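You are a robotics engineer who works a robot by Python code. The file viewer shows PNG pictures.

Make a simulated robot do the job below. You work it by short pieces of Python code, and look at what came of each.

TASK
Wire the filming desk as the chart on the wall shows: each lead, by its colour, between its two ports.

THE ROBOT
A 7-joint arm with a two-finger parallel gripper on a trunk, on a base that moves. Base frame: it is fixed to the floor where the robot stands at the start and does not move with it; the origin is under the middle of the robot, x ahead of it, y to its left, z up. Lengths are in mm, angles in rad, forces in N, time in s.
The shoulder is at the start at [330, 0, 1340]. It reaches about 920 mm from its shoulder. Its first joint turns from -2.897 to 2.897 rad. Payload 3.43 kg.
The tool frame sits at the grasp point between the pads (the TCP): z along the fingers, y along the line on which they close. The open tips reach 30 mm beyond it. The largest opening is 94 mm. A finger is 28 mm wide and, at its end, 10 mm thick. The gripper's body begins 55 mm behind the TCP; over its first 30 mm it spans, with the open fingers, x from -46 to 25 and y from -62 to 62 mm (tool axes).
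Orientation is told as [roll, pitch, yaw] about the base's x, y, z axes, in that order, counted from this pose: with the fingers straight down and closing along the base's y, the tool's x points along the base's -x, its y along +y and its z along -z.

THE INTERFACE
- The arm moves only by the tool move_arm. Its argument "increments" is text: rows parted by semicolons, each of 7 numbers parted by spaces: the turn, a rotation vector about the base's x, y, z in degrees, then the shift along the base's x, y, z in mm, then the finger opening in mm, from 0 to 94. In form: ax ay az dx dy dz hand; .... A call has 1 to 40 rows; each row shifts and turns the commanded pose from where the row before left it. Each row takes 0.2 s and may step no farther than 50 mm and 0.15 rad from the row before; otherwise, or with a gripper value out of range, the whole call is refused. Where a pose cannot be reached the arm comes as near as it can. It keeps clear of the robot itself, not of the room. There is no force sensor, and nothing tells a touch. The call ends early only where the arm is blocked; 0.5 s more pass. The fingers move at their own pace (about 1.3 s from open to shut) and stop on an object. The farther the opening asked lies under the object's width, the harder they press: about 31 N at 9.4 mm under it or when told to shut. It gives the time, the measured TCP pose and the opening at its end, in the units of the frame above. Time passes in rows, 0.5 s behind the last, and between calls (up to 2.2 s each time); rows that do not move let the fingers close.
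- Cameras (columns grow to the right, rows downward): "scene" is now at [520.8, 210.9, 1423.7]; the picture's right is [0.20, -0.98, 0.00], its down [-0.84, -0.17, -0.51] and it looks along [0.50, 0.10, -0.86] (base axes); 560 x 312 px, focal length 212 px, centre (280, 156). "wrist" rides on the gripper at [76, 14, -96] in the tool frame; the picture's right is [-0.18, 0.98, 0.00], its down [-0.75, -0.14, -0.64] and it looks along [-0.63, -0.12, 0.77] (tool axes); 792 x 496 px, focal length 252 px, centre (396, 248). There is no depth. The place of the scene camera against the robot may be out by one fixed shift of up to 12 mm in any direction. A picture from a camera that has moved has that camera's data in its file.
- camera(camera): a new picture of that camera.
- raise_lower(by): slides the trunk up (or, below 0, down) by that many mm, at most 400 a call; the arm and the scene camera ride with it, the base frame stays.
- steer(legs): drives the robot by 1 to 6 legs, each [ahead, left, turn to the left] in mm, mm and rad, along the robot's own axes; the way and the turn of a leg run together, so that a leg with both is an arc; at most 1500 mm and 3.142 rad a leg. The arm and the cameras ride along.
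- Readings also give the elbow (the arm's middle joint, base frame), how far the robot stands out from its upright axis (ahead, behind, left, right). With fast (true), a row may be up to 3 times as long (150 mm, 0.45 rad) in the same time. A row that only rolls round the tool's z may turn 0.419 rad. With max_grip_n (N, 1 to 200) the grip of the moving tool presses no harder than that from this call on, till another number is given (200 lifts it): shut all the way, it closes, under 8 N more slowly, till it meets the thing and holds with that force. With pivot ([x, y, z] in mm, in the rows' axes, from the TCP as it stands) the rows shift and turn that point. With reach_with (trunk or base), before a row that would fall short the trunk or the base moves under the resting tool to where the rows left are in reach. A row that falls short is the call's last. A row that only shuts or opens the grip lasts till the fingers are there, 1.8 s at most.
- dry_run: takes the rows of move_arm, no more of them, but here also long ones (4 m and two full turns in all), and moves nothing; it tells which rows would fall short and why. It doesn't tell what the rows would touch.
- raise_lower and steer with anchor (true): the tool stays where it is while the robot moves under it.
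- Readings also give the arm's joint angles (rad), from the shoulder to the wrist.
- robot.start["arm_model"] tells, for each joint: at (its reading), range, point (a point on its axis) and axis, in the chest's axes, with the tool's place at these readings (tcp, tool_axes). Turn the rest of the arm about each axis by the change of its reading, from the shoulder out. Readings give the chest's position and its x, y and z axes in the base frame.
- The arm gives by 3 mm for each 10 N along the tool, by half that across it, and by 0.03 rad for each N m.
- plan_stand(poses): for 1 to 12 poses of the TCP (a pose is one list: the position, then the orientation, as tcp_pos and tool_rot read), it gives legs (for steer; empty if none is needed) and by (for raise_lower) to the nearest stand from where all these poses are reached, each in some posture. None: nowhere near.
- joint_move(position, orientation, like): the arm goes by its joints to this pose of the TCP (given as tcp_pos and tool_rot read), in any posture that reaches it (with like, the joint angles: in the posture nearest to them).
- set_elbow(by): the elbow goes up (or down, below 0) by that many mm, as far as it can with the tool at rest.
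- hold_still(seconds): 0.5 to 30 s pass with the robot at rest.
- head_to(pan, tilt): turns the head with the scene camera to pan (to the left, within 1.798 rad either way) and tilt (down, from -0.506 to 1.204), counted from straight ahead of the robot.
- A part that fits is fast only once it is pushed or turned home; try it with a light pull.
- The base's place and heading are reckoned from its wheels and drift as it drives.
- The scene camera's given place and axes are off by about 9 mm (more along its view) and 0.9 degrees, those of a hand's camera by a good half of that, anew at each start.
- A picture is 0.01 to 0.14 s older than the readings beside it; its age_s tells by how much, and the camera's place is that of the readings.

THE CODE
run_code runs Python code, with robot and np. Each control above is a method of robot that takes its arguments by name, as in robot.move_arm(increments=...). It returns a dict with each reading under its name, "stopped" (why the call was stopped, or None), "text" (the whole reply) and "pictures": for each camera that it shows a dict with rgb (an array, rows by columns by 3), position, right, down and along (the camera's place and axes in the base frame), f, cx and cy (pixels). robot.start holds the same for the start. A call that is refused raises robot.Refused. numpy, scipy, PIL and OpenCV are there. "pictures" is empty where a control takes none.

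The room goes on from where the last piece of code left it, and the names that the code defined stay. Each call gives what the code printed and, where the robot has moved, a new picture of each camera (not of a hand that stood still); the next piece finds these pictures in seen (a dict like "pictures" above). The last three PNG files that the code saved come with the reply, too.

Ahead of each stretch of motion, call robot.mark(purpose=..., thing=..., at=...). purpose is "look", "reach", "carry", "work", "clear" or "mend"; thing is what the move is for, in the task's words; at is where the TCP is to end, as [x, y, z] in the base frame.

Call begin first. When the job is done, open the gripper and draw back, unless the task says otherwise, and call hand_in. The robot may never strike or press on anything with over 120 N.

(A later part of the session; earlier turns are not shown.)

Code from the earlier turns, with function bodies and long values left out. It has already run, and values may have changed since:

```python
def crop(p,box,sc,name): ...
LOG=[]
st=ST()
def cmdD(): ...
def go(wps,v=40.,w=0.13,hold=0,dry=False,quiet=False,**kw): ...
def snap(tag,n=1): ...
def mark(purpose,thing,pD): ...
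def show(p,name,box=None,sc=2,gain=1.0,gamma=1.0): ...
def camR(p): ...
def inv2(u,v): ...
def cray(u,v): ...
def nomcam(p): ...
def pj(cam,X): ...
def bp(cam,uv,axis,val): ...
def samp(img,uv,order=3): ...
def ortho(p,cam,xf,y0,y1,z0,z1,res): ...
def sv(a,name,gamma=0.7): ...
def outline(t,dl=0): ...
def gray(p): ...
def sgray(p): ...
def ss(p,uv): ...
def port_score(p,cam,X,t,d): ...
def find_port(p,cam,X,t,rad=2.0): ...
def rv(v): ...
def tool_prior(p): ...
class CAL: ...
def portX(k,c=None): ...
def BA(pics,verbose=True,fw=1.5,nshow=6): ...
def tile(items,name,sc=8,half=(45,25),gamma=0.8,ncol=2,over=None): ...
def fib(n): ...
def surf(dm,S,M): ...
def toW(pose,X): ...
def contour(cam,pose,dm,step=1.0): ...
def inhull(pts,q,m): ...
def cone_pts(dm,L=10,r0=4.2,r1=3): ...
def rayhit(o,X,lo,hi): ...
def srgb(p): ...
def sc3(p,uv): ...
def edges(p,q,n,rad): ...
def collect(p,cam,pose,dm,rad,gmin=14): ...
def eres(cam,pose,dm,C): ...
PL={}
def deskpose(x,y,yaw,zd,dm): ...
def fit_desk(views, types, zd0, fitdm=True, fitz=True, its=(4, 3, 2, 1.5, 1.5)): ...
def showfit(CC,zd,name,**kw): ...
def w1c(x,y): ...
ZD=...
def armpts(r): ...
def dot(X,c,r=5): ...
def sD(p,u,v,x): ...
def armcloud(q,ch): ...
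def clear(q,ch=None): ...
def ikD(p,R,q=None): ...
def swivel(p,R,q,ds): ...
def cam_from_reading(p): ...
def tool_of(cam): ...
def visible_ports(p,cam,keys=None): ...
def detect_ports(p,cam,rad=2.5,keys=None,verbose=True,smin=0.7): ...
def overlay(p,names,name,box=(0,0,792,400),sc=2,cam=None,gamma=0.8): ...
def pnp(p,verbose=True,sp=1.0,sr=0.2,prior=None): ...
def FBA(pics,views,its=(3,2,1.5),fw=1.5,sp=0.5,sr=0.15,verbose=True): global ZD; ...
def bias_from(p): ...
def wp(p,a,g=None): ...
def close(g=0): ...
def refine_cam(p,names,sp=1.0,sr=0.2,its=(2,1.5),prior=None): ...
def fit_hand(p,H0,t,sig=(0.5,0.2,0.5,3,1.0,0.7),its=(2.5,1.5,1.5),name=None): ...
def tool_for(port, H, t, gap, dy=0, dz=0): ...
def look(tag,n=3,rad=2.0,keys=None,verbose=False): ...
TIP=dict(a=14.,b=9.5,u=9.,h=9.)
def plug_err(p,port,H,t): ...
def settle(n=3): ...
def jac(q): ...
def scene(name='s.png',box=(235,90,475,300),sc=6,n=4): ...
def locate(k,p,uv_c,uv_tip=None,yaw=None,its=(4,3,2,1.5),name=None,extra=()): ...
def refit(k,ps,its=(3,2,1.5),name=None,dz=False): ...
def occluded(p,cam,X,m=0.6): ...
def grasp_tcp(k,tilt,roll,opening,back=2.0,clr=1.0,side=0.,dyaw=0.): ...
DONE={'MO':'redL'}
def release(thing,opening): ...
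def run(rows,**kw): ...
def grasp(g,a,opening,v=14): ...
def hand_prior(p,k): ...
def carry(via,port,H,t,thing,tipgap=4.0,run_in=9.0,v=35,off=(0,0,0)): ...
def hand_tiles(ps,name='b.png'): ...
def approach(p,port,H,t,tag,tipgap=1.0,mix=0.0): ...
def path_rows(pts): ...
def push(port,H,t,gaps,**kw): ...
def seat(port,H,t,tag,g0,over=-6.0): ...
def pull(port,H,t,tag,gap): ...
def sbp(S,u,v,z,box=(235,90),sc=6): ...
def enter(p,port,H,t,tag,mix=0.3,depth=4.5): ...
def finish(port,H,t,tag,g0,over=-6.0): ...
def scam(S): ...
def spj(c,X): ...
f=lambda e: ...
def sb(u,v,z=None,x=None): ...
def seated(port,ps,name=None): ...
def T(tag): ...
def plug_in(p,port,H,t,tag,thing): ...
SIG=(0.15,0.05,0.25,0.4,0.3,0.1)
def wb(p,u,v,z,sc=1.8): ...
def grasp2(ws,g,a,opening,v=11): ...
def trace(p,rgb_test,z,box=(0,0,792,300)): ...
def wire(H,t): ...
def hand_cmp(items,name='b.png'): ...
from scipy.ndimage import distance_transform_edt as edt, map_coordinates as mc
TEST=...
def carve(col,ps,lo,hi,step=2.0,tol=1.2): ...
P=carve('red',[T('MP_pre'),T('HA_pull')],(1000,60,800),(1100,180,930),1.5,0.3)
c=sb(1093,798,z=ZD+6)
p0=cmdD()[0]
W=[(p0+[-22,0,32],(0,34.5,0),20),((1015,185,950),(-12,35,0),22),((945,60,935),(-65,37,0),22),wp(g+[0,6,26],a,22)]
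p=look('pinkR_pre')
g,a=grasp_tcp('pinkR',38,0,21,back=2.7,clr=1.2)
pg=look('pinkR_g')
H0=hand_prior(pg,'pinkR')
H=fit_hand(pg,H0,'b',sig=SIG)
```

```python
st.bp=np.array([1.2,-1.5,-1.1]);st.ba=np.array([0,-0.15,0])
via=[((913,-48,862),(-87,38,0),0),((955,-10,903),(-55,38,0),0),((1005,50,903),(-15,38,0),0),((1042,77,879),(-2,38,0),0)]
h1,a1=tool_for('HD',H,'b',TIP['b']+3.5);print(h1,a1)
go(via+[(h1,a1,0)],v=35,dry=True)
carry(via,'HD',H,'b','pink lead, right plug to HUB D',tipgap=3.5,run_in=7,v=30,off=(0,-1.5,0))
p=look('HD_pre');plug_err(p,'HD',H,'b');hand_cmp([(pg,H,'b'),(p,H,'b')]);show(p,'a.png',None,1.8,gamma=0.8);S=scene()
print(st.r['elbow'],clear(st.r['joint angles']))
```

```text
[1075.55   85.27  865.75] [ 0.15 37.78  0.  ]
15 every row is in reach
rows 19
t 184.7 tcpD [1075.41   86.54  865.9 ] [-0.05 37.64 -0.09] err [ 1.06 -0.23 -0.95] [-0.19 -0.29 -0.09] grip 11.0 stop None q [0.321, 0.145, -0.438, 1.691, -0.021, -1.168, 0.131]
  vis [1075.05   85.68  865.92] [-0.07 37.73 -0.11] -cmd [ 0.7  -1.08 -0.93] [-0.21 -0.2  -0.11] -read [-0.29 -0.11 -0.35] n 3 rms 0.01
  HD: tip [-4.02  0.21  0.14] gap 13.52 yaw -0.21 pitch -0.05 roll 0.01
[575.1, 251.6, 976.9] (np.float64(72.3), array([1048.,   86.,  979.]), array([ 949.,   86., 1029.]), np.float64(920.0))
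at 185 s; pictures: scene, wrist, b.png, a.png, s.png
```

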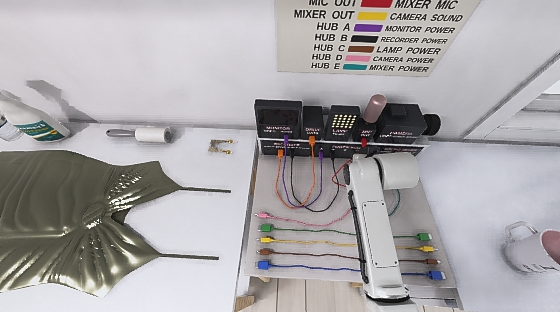

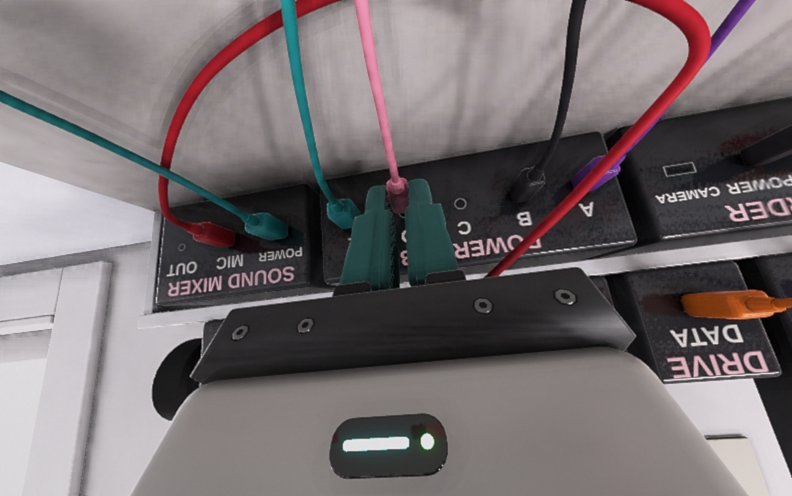

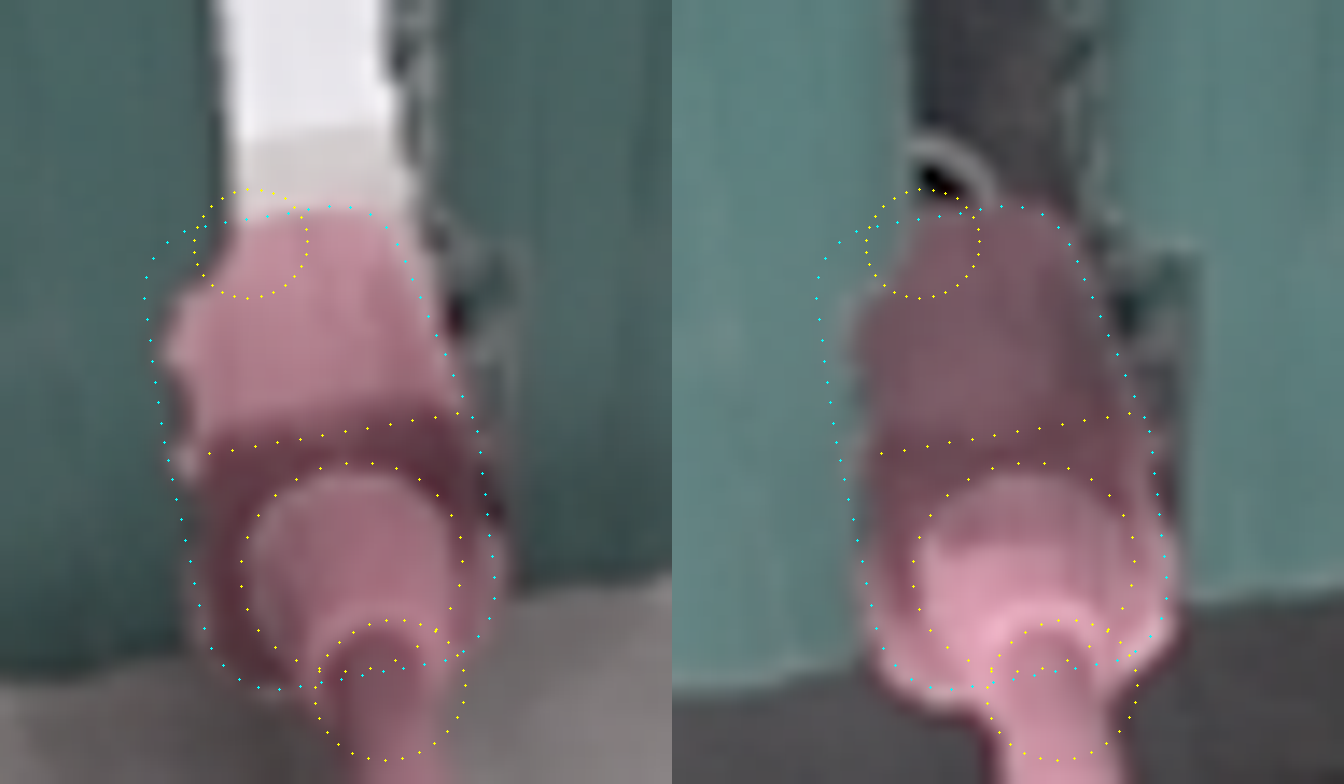

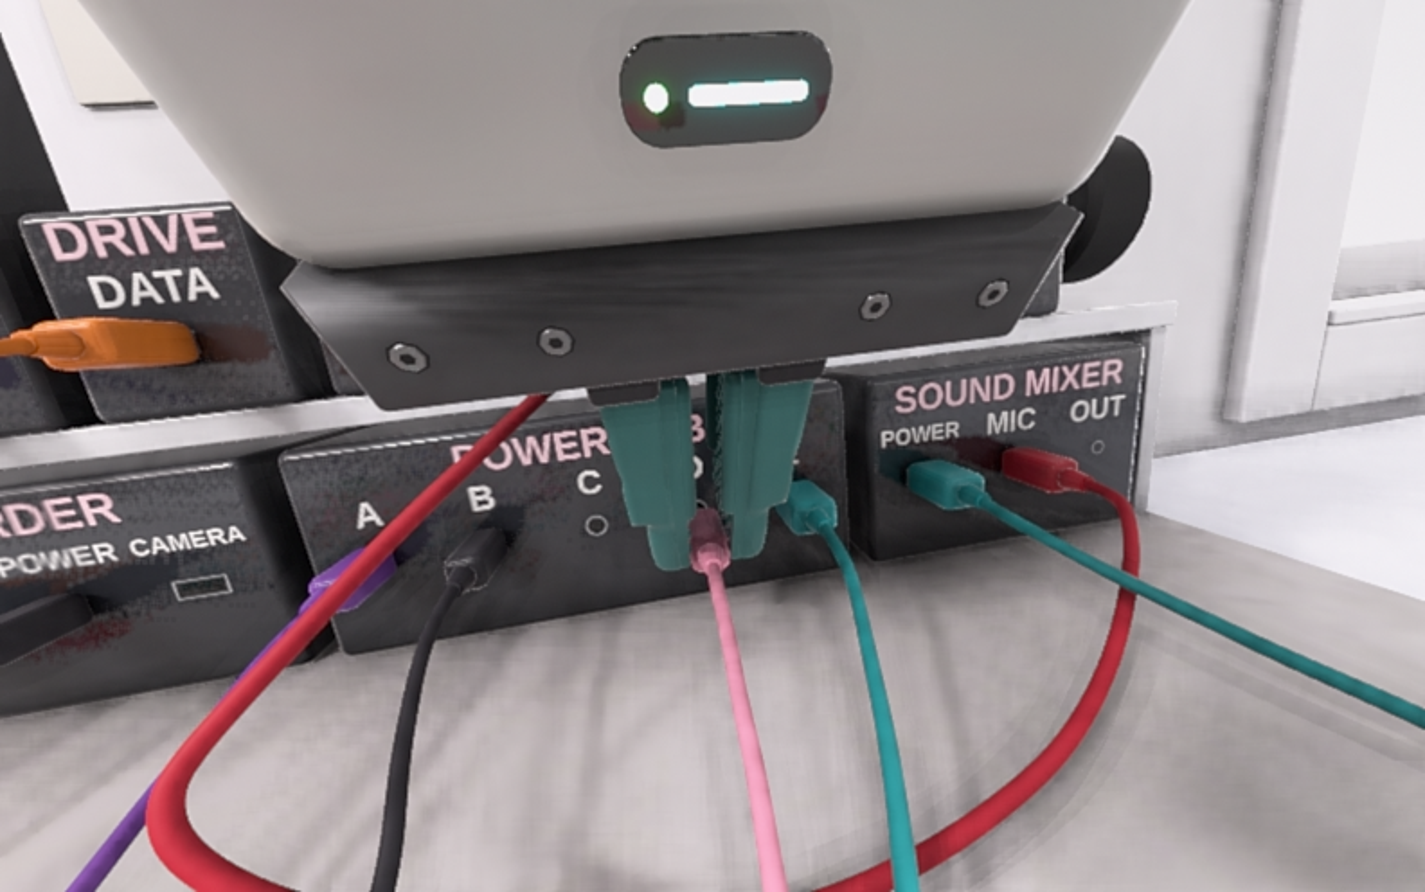

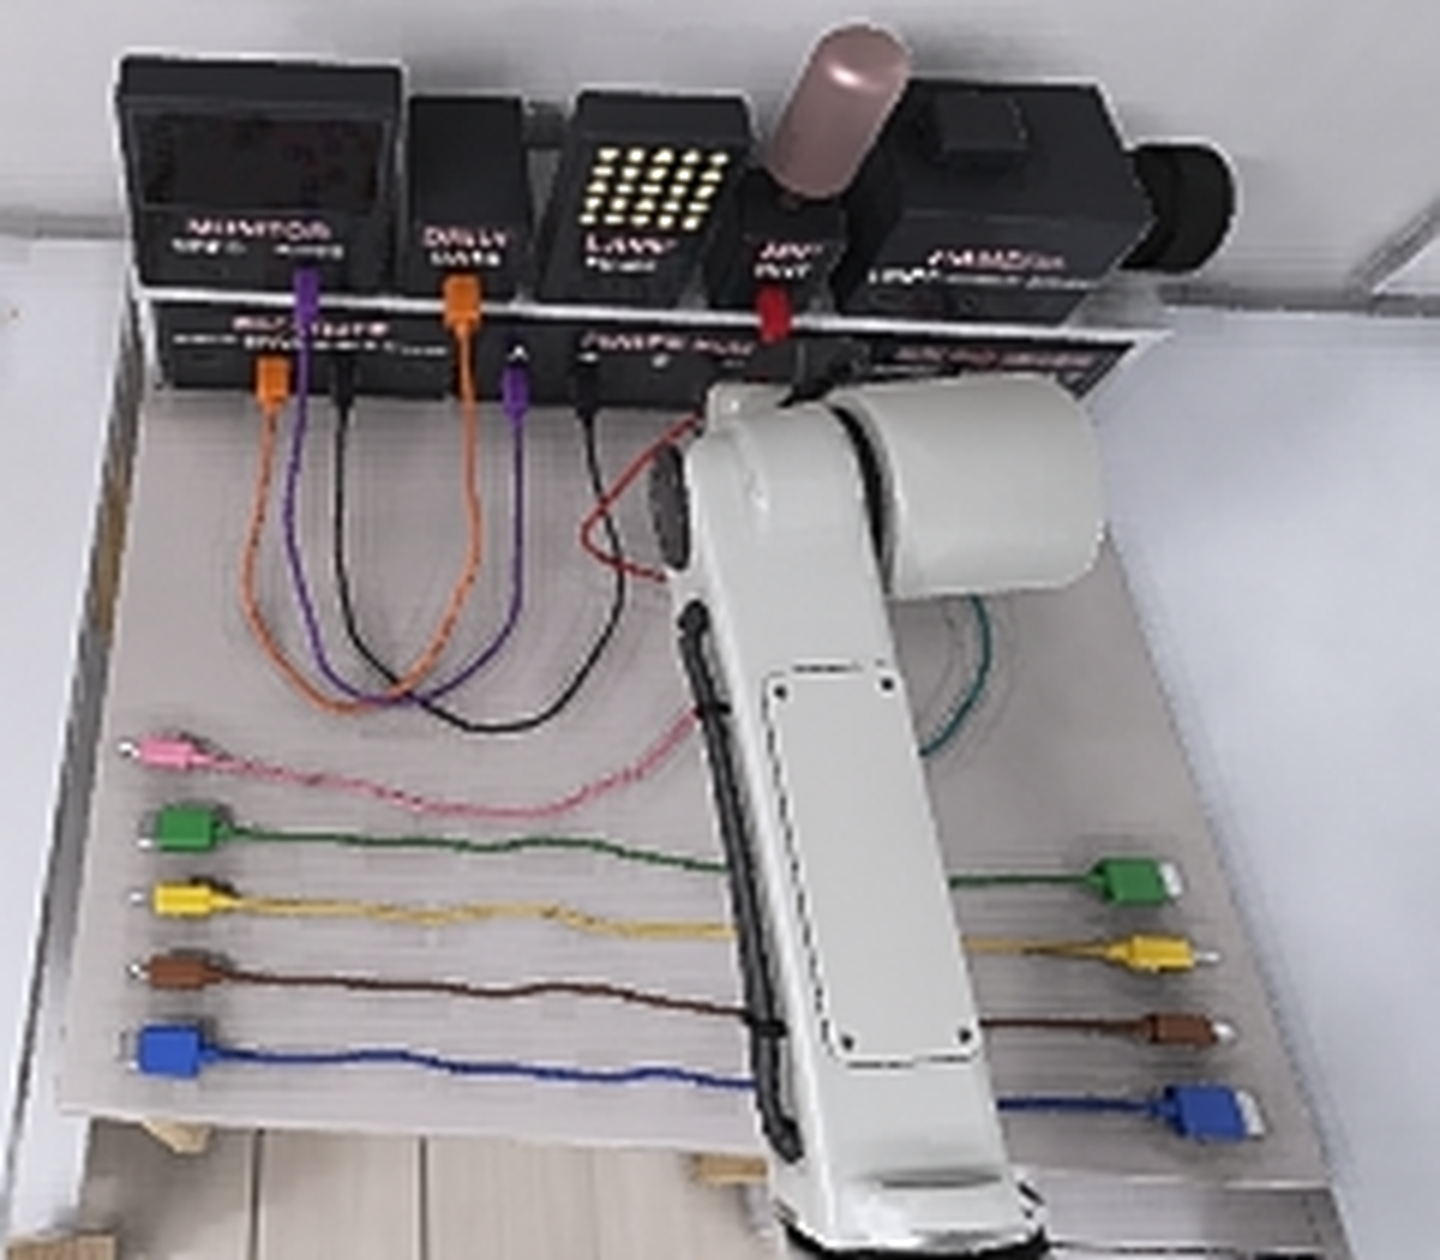

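```python
plug_in(p,'HD',H,'b','HD','pink lead, right plug into HUB D')
show(LOG[-1],'a.png',None,1.8,gamma=0.8)
```

```text
HD: tip [-4.02  0.21  0.14] gap 13.52 yaw -0.21 pitch -0.05 roll 0.01
  HD: tip [-4.02  0.21  0.14] gap 13.52 yaw -0.21 pitch -0.05 roll 0.01
t 186.2 tcpD [1081.7    86.18  865.3 ] [ 0.62 37.7   0.18] err [-1.   -0.31 -1.43] [ 0.33 -0.26  0.1 ] grip 11.0 stop None q [0.321, 0.164, -0.435, 1.669, 0.0, -1.164, 0.12]
  vis [1081.77   85.17  865.79] [ 0.53 37.77  0.17] -cmd [-0.92 -1.32 -0.94] [ 0.23 -0.19  0.09] -read [-0.1  -0.46  0.32] n 3 rms 0.02
  HD: tip [2.72 0.24 0.03] gap 6.78 yaw 0.38 pitch -0.01 roll 0.29
t 187.2 tcpD [1088.72   85.03  865.8 ] [ 0.6  37.13  0.23] err [-4.98 -1.49 -0.93] [ 0.3  -0.84  0.15] grip 11.0 stop None q [0.314, 0.188, -0.436, 1.642, 0.003, -1.168, 0.131]
  vis [1088.88   85.17  866.12] [ 0.47 37.22  0.17] -cmd [-4.82 -1.35 -0.62] [ 0.17 -0.74  0.09] -read [0.18 0.37 0.29] n 3 rms 0.05
  HD: tip [ 9.55  0.18 -0.02] gap -0.05 yaw 0.32 pitch -0.56 roll 0.29
t 187.9 tcpD [1088.54   85.59  864.7 ] [ 0.54 38.1   0.23] err [ 2.5  -0.92 -2.03] [0.25 0.14 0.15] grip 11.0 stop None q [0.318, 0.176, -0.435, 1.651, 0.002, -1.147, 0.126]
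  vis [1088.37   85.04  865.59] [ 0.57 38.14  0.22] -cmd [ 2.32 -1.46 -1.14] [0.27 0.18 0.14] -read [ 0.09 -0.98  0.21] n 3 rms 0.04
  HD: tip [9.49 0.15 0.09] gap 0.01 yaw 0.42 pitch 0.36 roll 0.34
at 188 s; pictures: scene, wrist, b.png, a.png
```

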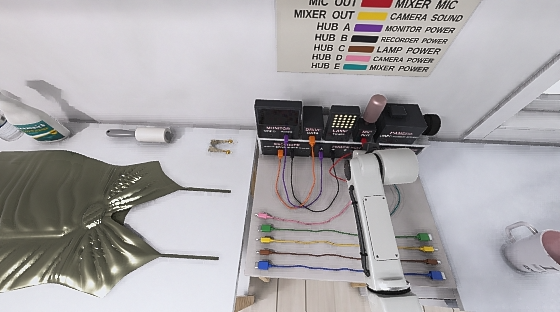

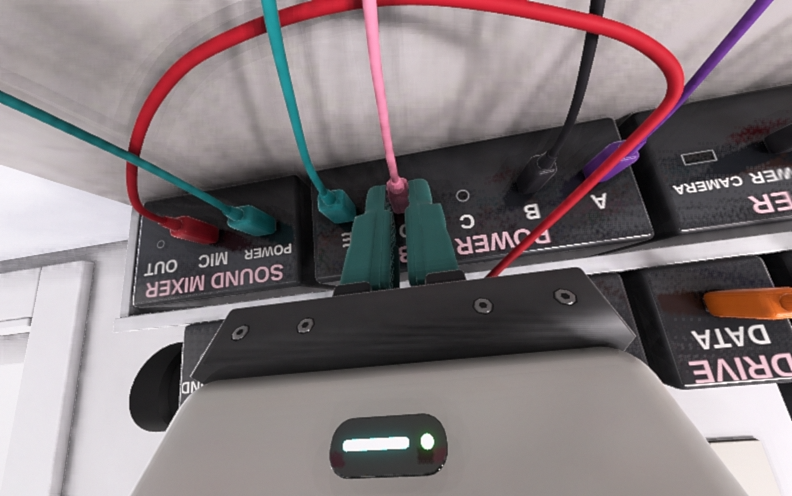

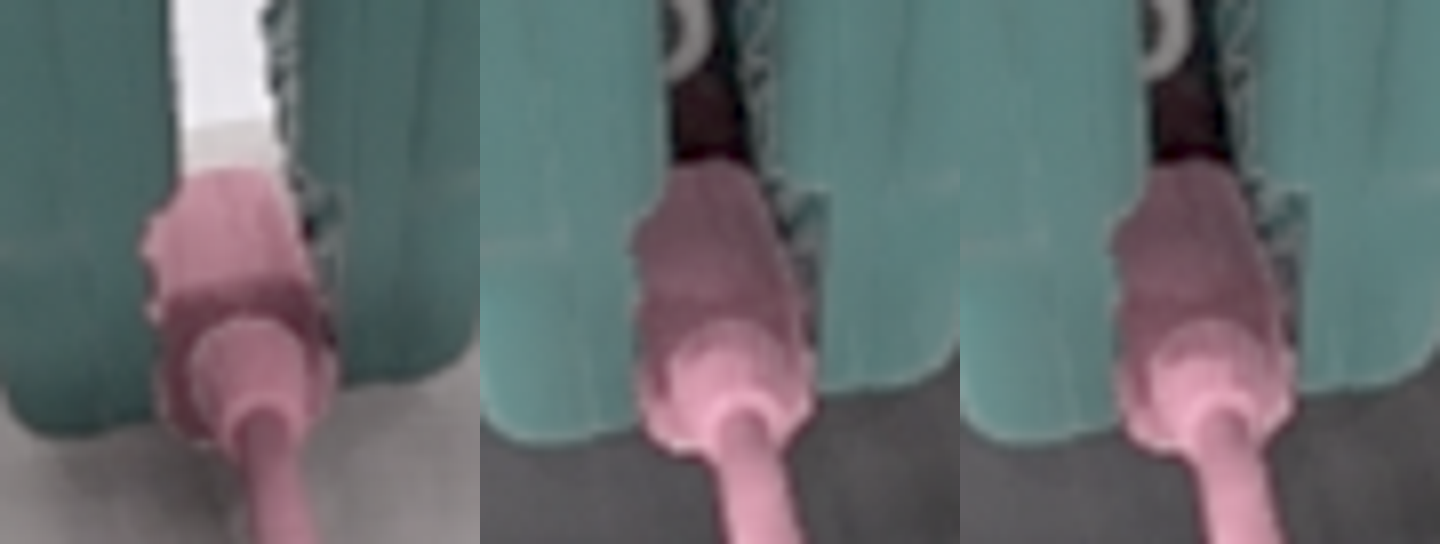

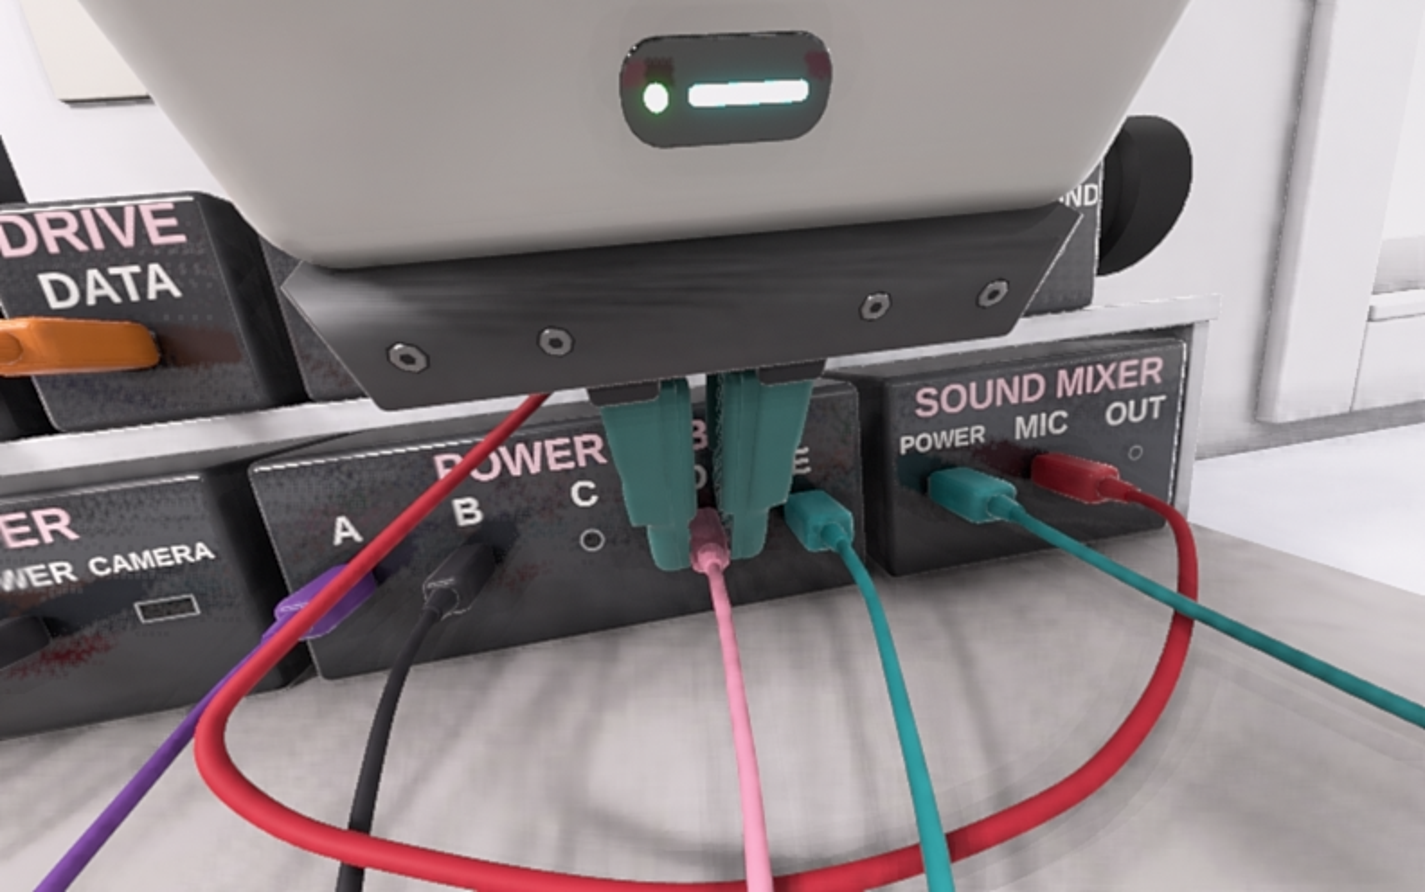

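```python
DONE['HD']=dict(H=H)
S=scene()
def scene_plug(test,box):
    a=S['rgb'].astype(float);m=test(a[...,0],a[...,1],a[...,2])
    v,u=np.nonzero(m);U=(u+0.5-235)*6;V=(v+0.5-90)*6;k=(U>box[0])&(U<box[2])&(V>box[1])&(V<box[3]);return U[k].mean(),V[k].mean(),k.sum()
print(sb(165,752,z=ZD+6),sb(122,748,z=ZD+6),sb(185,829,z=ZD+6),PL['greenL'])
crop(S,(245,195,325,245),16,'b.png')
```

```text
[908.68 372.17 805.55] [909.58 393.22 805.55] [872.87 359.37 805.55] [871.85 358.56  90.97]
at 188 s; pictures: s.png, b.png
```

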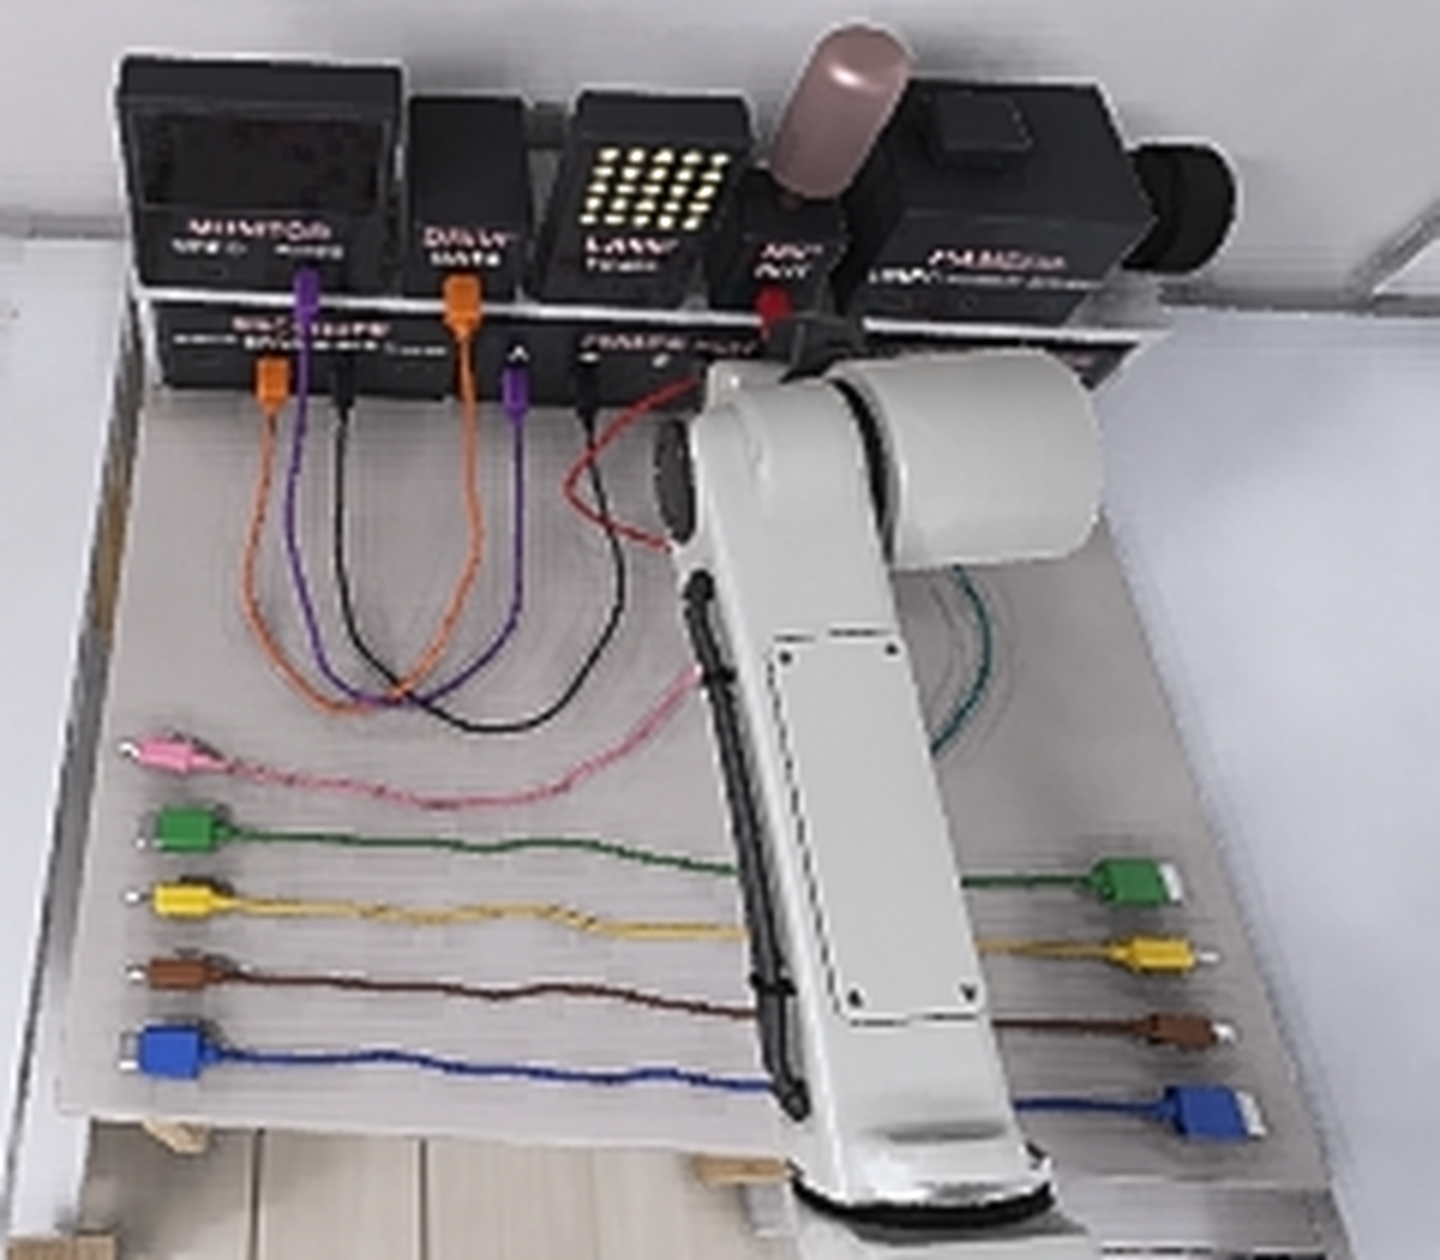

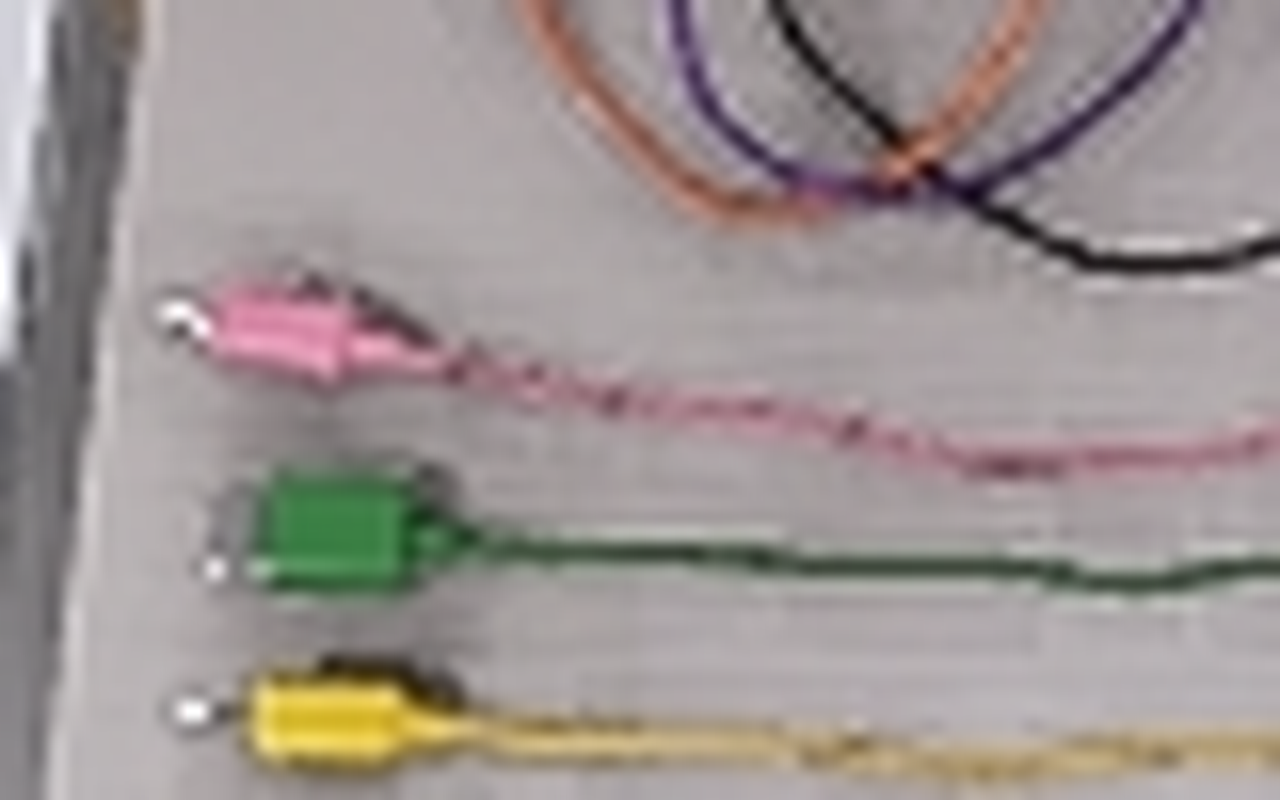

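```python
PL['pinkL']=np.array([907.8,371.4,85.])
st.bp=np.array([1.3,-1.5,-0.8]);st.ba=np.array([0,-0.15,0])
g,a=grasp_tcp('pinkL',30,0,22,back=2.7,clr=1.2);print(g,a)
p0=cmdD()[0]
W=[(p0+[-30,0,28],(0,37,0),20),((995,135,948),(18,34,0),22),((925,285,925),(70,31,0),22),wp(g+[0,-6,26],a,22)]
go(W,v=45,dry=True)
release('pink lead, right plug',20)
mark('reach','pink lead, left plug',g)
go(W,v=42,hold=1)
p=look('pinkL_pre');refit('pinkL',[p],its=(4,3,2,1.5),name='b.png');refit('greenL',[p]);show(p,'a.png',None,1.8,gamma=0.8);S=scene()
print(st.r['elbow'],clear(st.r['joint angles']))
```

```text
[906.33 354.64 833.73] [85. 30.  0.]
15 every row is in reach
t 188.7 tcpD [1086.72   83.55  864.4 ] [ 0.03 37.93  0.23] err [ 0.68 -2.95 -2.33] [-0.27 -0.03  0.15] grip 19.8 stop None q [0.316, 0.175, -0.433, 1.653, -0.003, -1.155, 0.133]
t 192.3 tcpD [904.98 349.71 862.1 ] [85.22 30.25 -0.1 ] err [-0.05 -0.43  1.57] [ 0.22  0.1  -0.1 ] grip 21.7 stop None q [0.11, 0.047, -0.606, 1.932, 0.463, -1.651, -0.878]
  vis [905.23 348.12 862.03] [85.17 30.13 -0.14] -cmd [ 0.19 -2.02  1.49] [ 0.17 -0.02 -0.14] -read [ 0.2  -0.68  0.07] n 2 rms 0.01
   pinkL [907.63 377.25  85.37   0.  ] [(72, 0.41)]
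   greenL [871.73 359.55  91.88  -0.  ] [(115, 0.29)]
[533.3, 269.3, 971.2] (np.float64(168.7), array([ 951.,  242., 1043.]), array([ 895.,  246., 1039.]), np.float64(928.0))
at 192 s; pictures: scene, wrist, b.png, a.png, s.png
```

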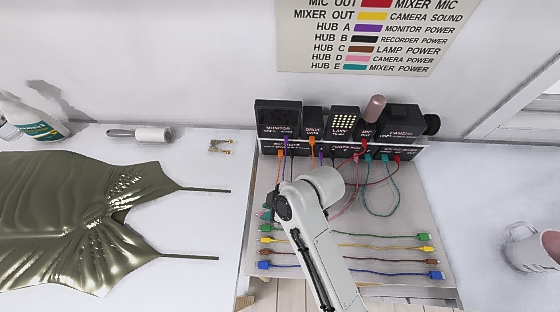

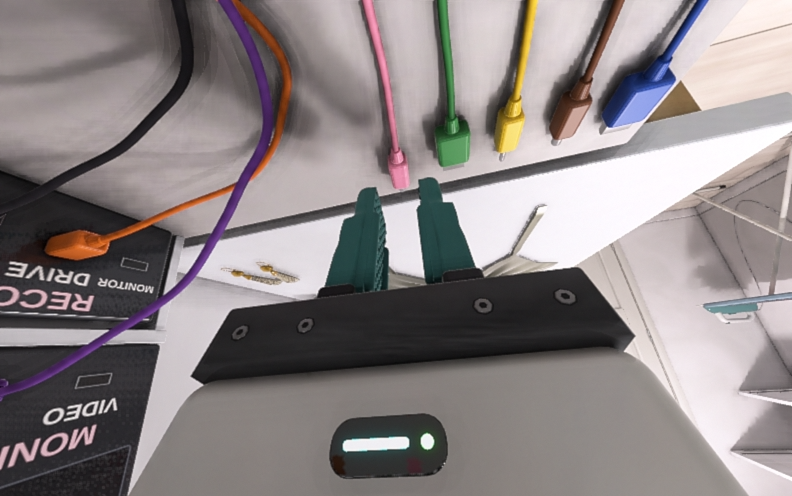

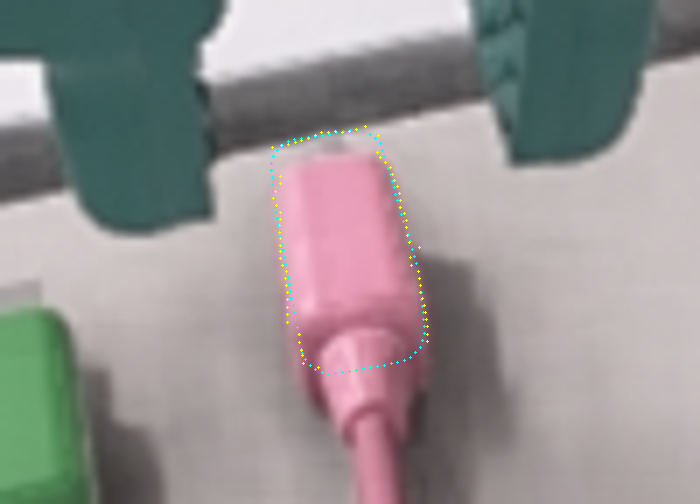

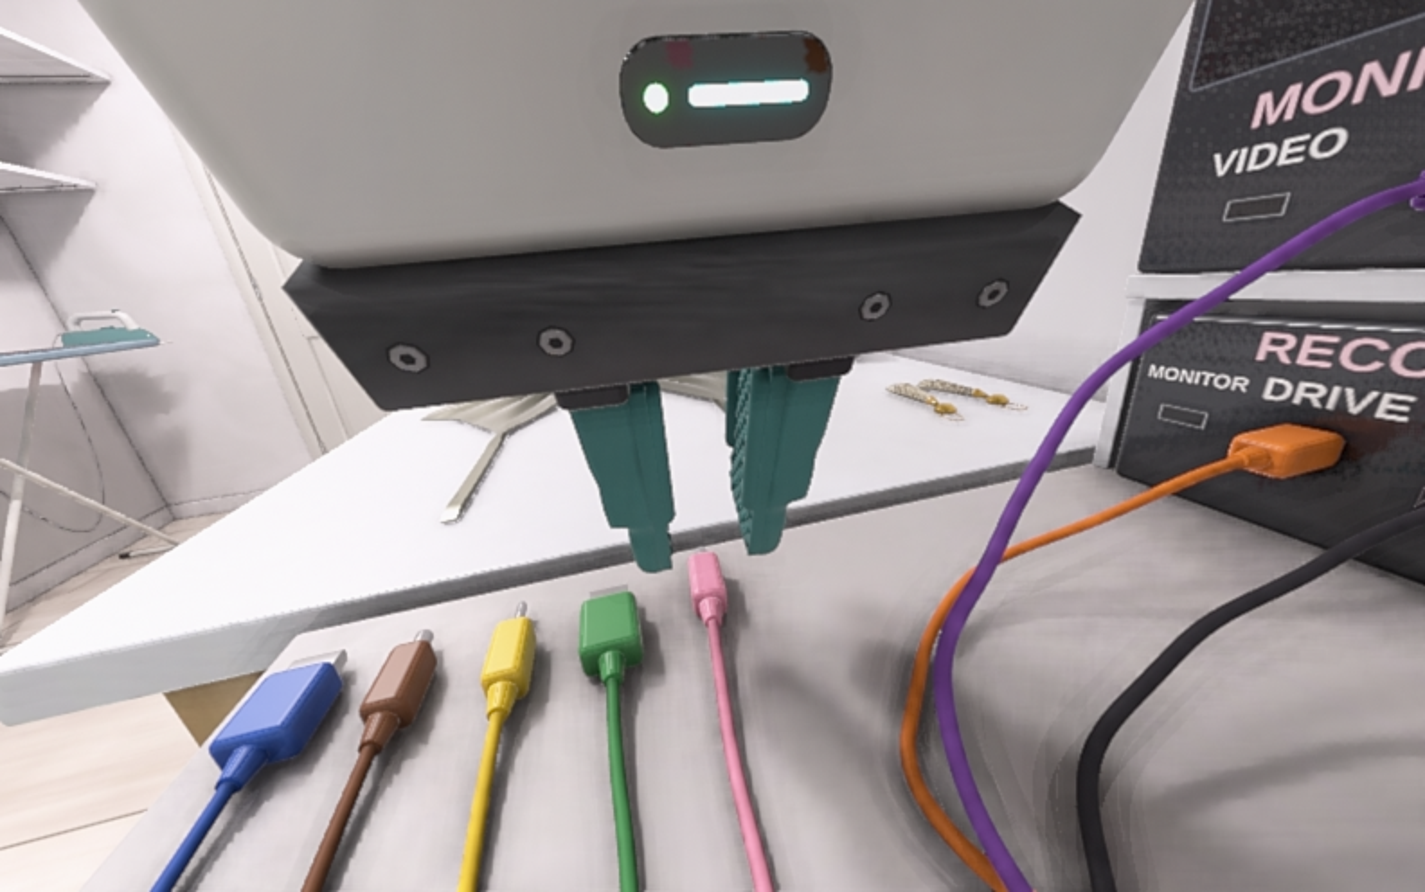

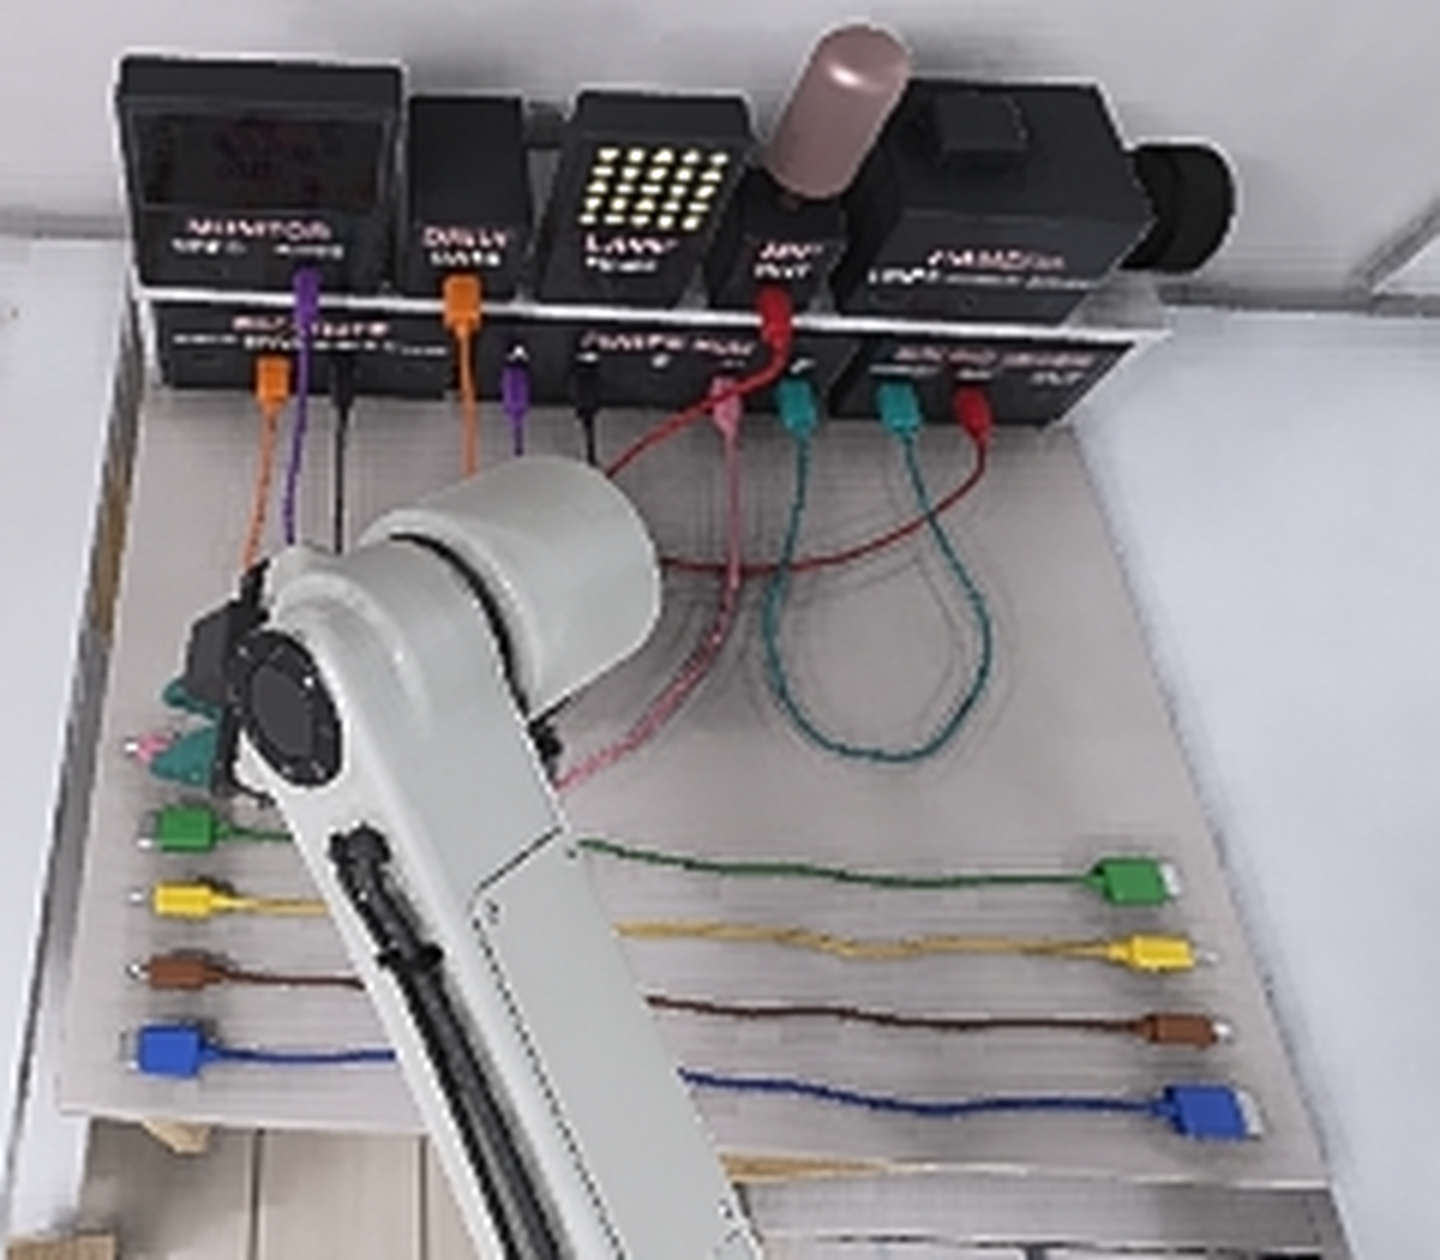

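```python
PL['pinkL']=np.array([907.4,372.3,85.4]);refit('pinkL',[p],its=(1.5,1.5,1.2),name='b.png')
```

```text
pinkL [907.2  373.48  84.59   0.  ] [(78, 0.3)]
at 192 s; pictures: b.png
```

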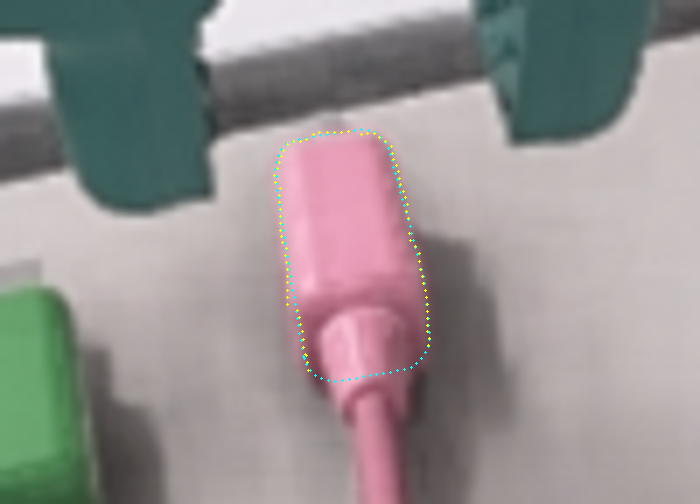

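```python
PL['pinkL'][1]-=0.3
st.bp=np.array([1.0,-1.8,-0.2]);st.ba=np.array([0.05,-0.1,0.])
g,a=grasp_tcp('pinkL',30,0,21,back=2.8,clr=1.3);print(g,a)
mark('reach','pink lead, left plug',g)
grasp(g,a,21)
pg=look('pinkL_g');H0=hand_prior(pg,'pinkL');H=fit_hand(pg,H0,'b',sig=SIG)
hand_cmp([(pg,H0,'b'),(pg,H,'b')]);print(st.r['elbow'],clear(st.r['joint angles']))
```

```text
[905.61 356.33 833.83] [84.59 30.    0.  ]
t 194.1 tcpD [905.26 356.94 834.3 ] [84.68 30.19 -0.05] err [ 0.65 -1.18  0.27] [ 0.14  0.09 -0.05] grip 10.0 stop None q [0.098, 0.04, -0.611, 1.854, 0.449, -1.564, -0.894]
  vis [905.44 355.87 833.85] [84.61 30.15 -0.06] -cmd [ 0.84 -2.26 -0.18] [ 0.07  0.05 -0.06] -read [ 0.   -0.96  0.14] n 2 rms 0.02
  off-centre before closing -0.10 yaw diff 0.0
  finger front corner behind body front 3.2, low corner [-14.44   0.    -4.68]
in hand: d [ 0.01 -0.01  0.26 -0.   -0.2  -0.02] sd [0.15 0.05 0.15 0.4  0.34 0.1 ] n 11 rms 0.46
[526.8, 270.5, 971.4] (np.float64(169.0), array([ 951.,  250., 1012.]), array([ 895.,  254., 1011.]), np.float64(901.0))
at 194 s; pictures: scene, wrist, b.png
```

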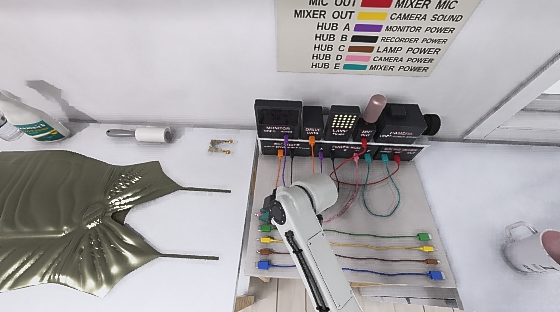

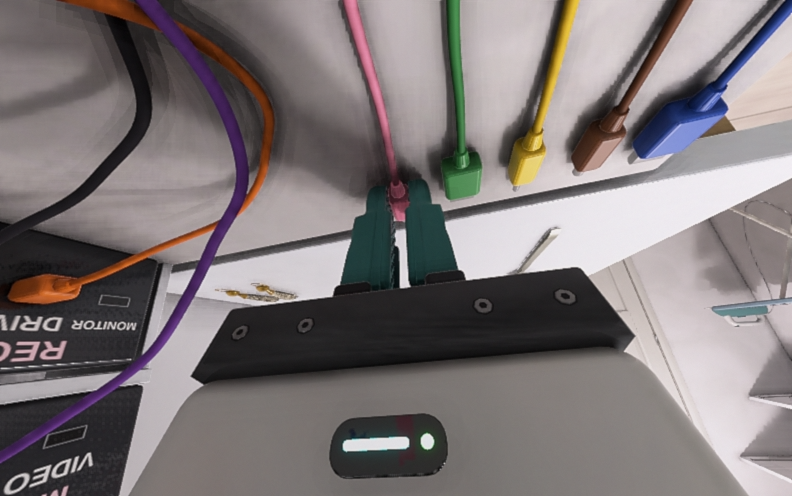

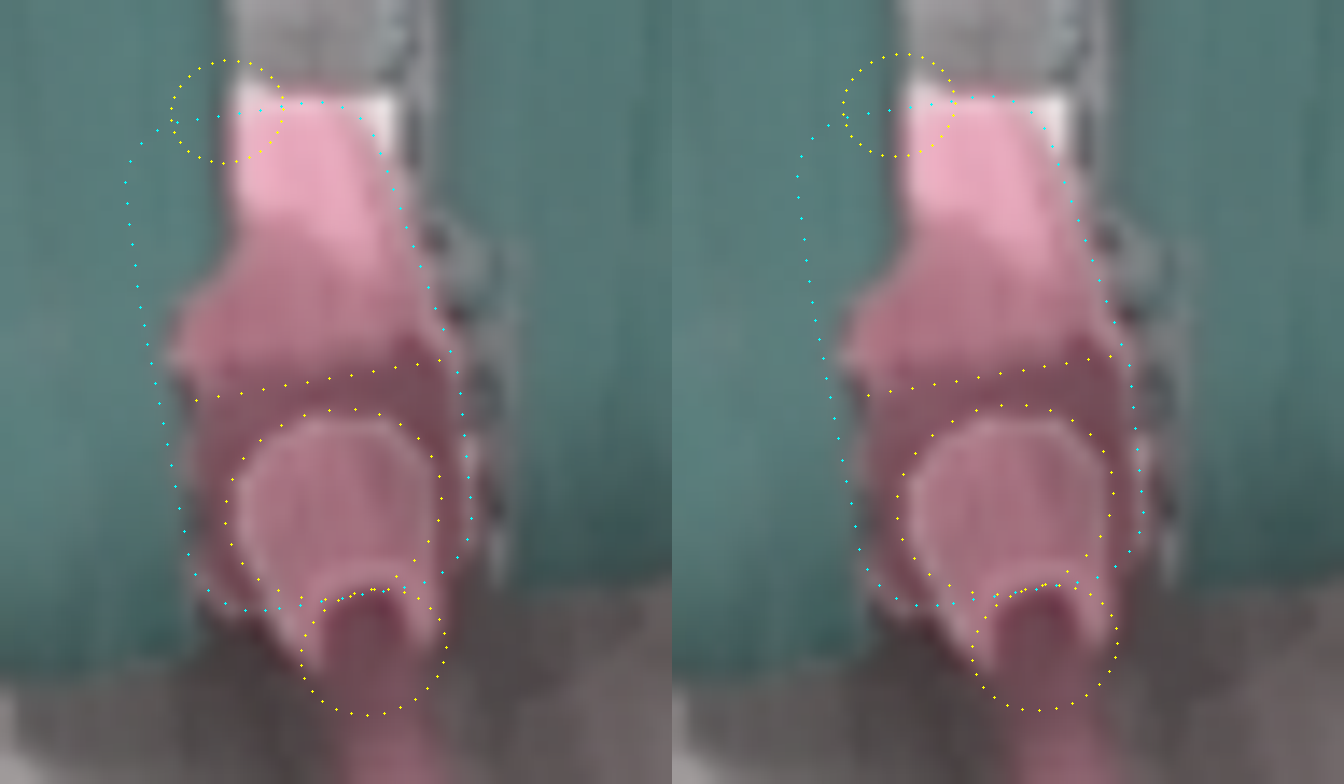

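```python
H=H0
st.bp=np.array([1.2,-1.8,-1.1]);st.ba=np.array([0,-0.15,0])
via=[((905,345,868),(82,30,0),0),((920,290,925),(52,30,0),0),((960,180,960),(18,30,0),0),((995,50,962),(3,30,0),0),((1035,-8,950),(0,30,0),0)]
h1,a1=tool_for('CP',H,'b',TIP['b']+3.5);print(h1,a1)
go(via+[(h1,a1,0)],v=35,dry=True)
carry(via,'CP',H,'b','pink lead, left plug to CAMERA POWER',tipgap=3.5,run_in=7,v=34)
p=look('CP_pre');plug_err(p,'CP',H,'b');hand_cmp([(pg,H,'b'),(p,H,'b')]);show(p,'a.png',None,1.8,gamma=0.8);S=scene()
print(st.r['elbow'],clear(st.r['joint angles']))
```

```text
[1075.65  -11.84  944.79] [ 0.13 30.15  0.  ]
19 every row is in reach
rows 23
t 198.8 tcpD [1074.01  -11.78  944.7 ] [-0.15 30.19  0.1 ] err [-0.44 -1.74 -1.19] [-0.28 -0.1   0.1 ] grip 10.0 stop None q [0.431, 0.314, -0.339, 1.782, 0.145, -1.55, -0.045]
  vis [1074.83  -12.53  945.78] [-0.15 30.17 -0.03] -cmd [ 0.38 -2.49 -0.11] [-0.28 -0.13 -0.03] -read [-0.    0.16  0.46] n 3 rms 0.04
  CP: tip [-4.31 -0.89  1.01] gap 13.81 yaw -0.28 pitch 0.02 roll -0.03
[633.7, 224.1, 997.1] (np.float64(57.4), array([1063.,  -12., 1061.]), array([ 971.,  -12., 1123.]), np.float64(1010.0))
at 199 s; pictures: scene, wrist, b.png, a.png, s.png
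```

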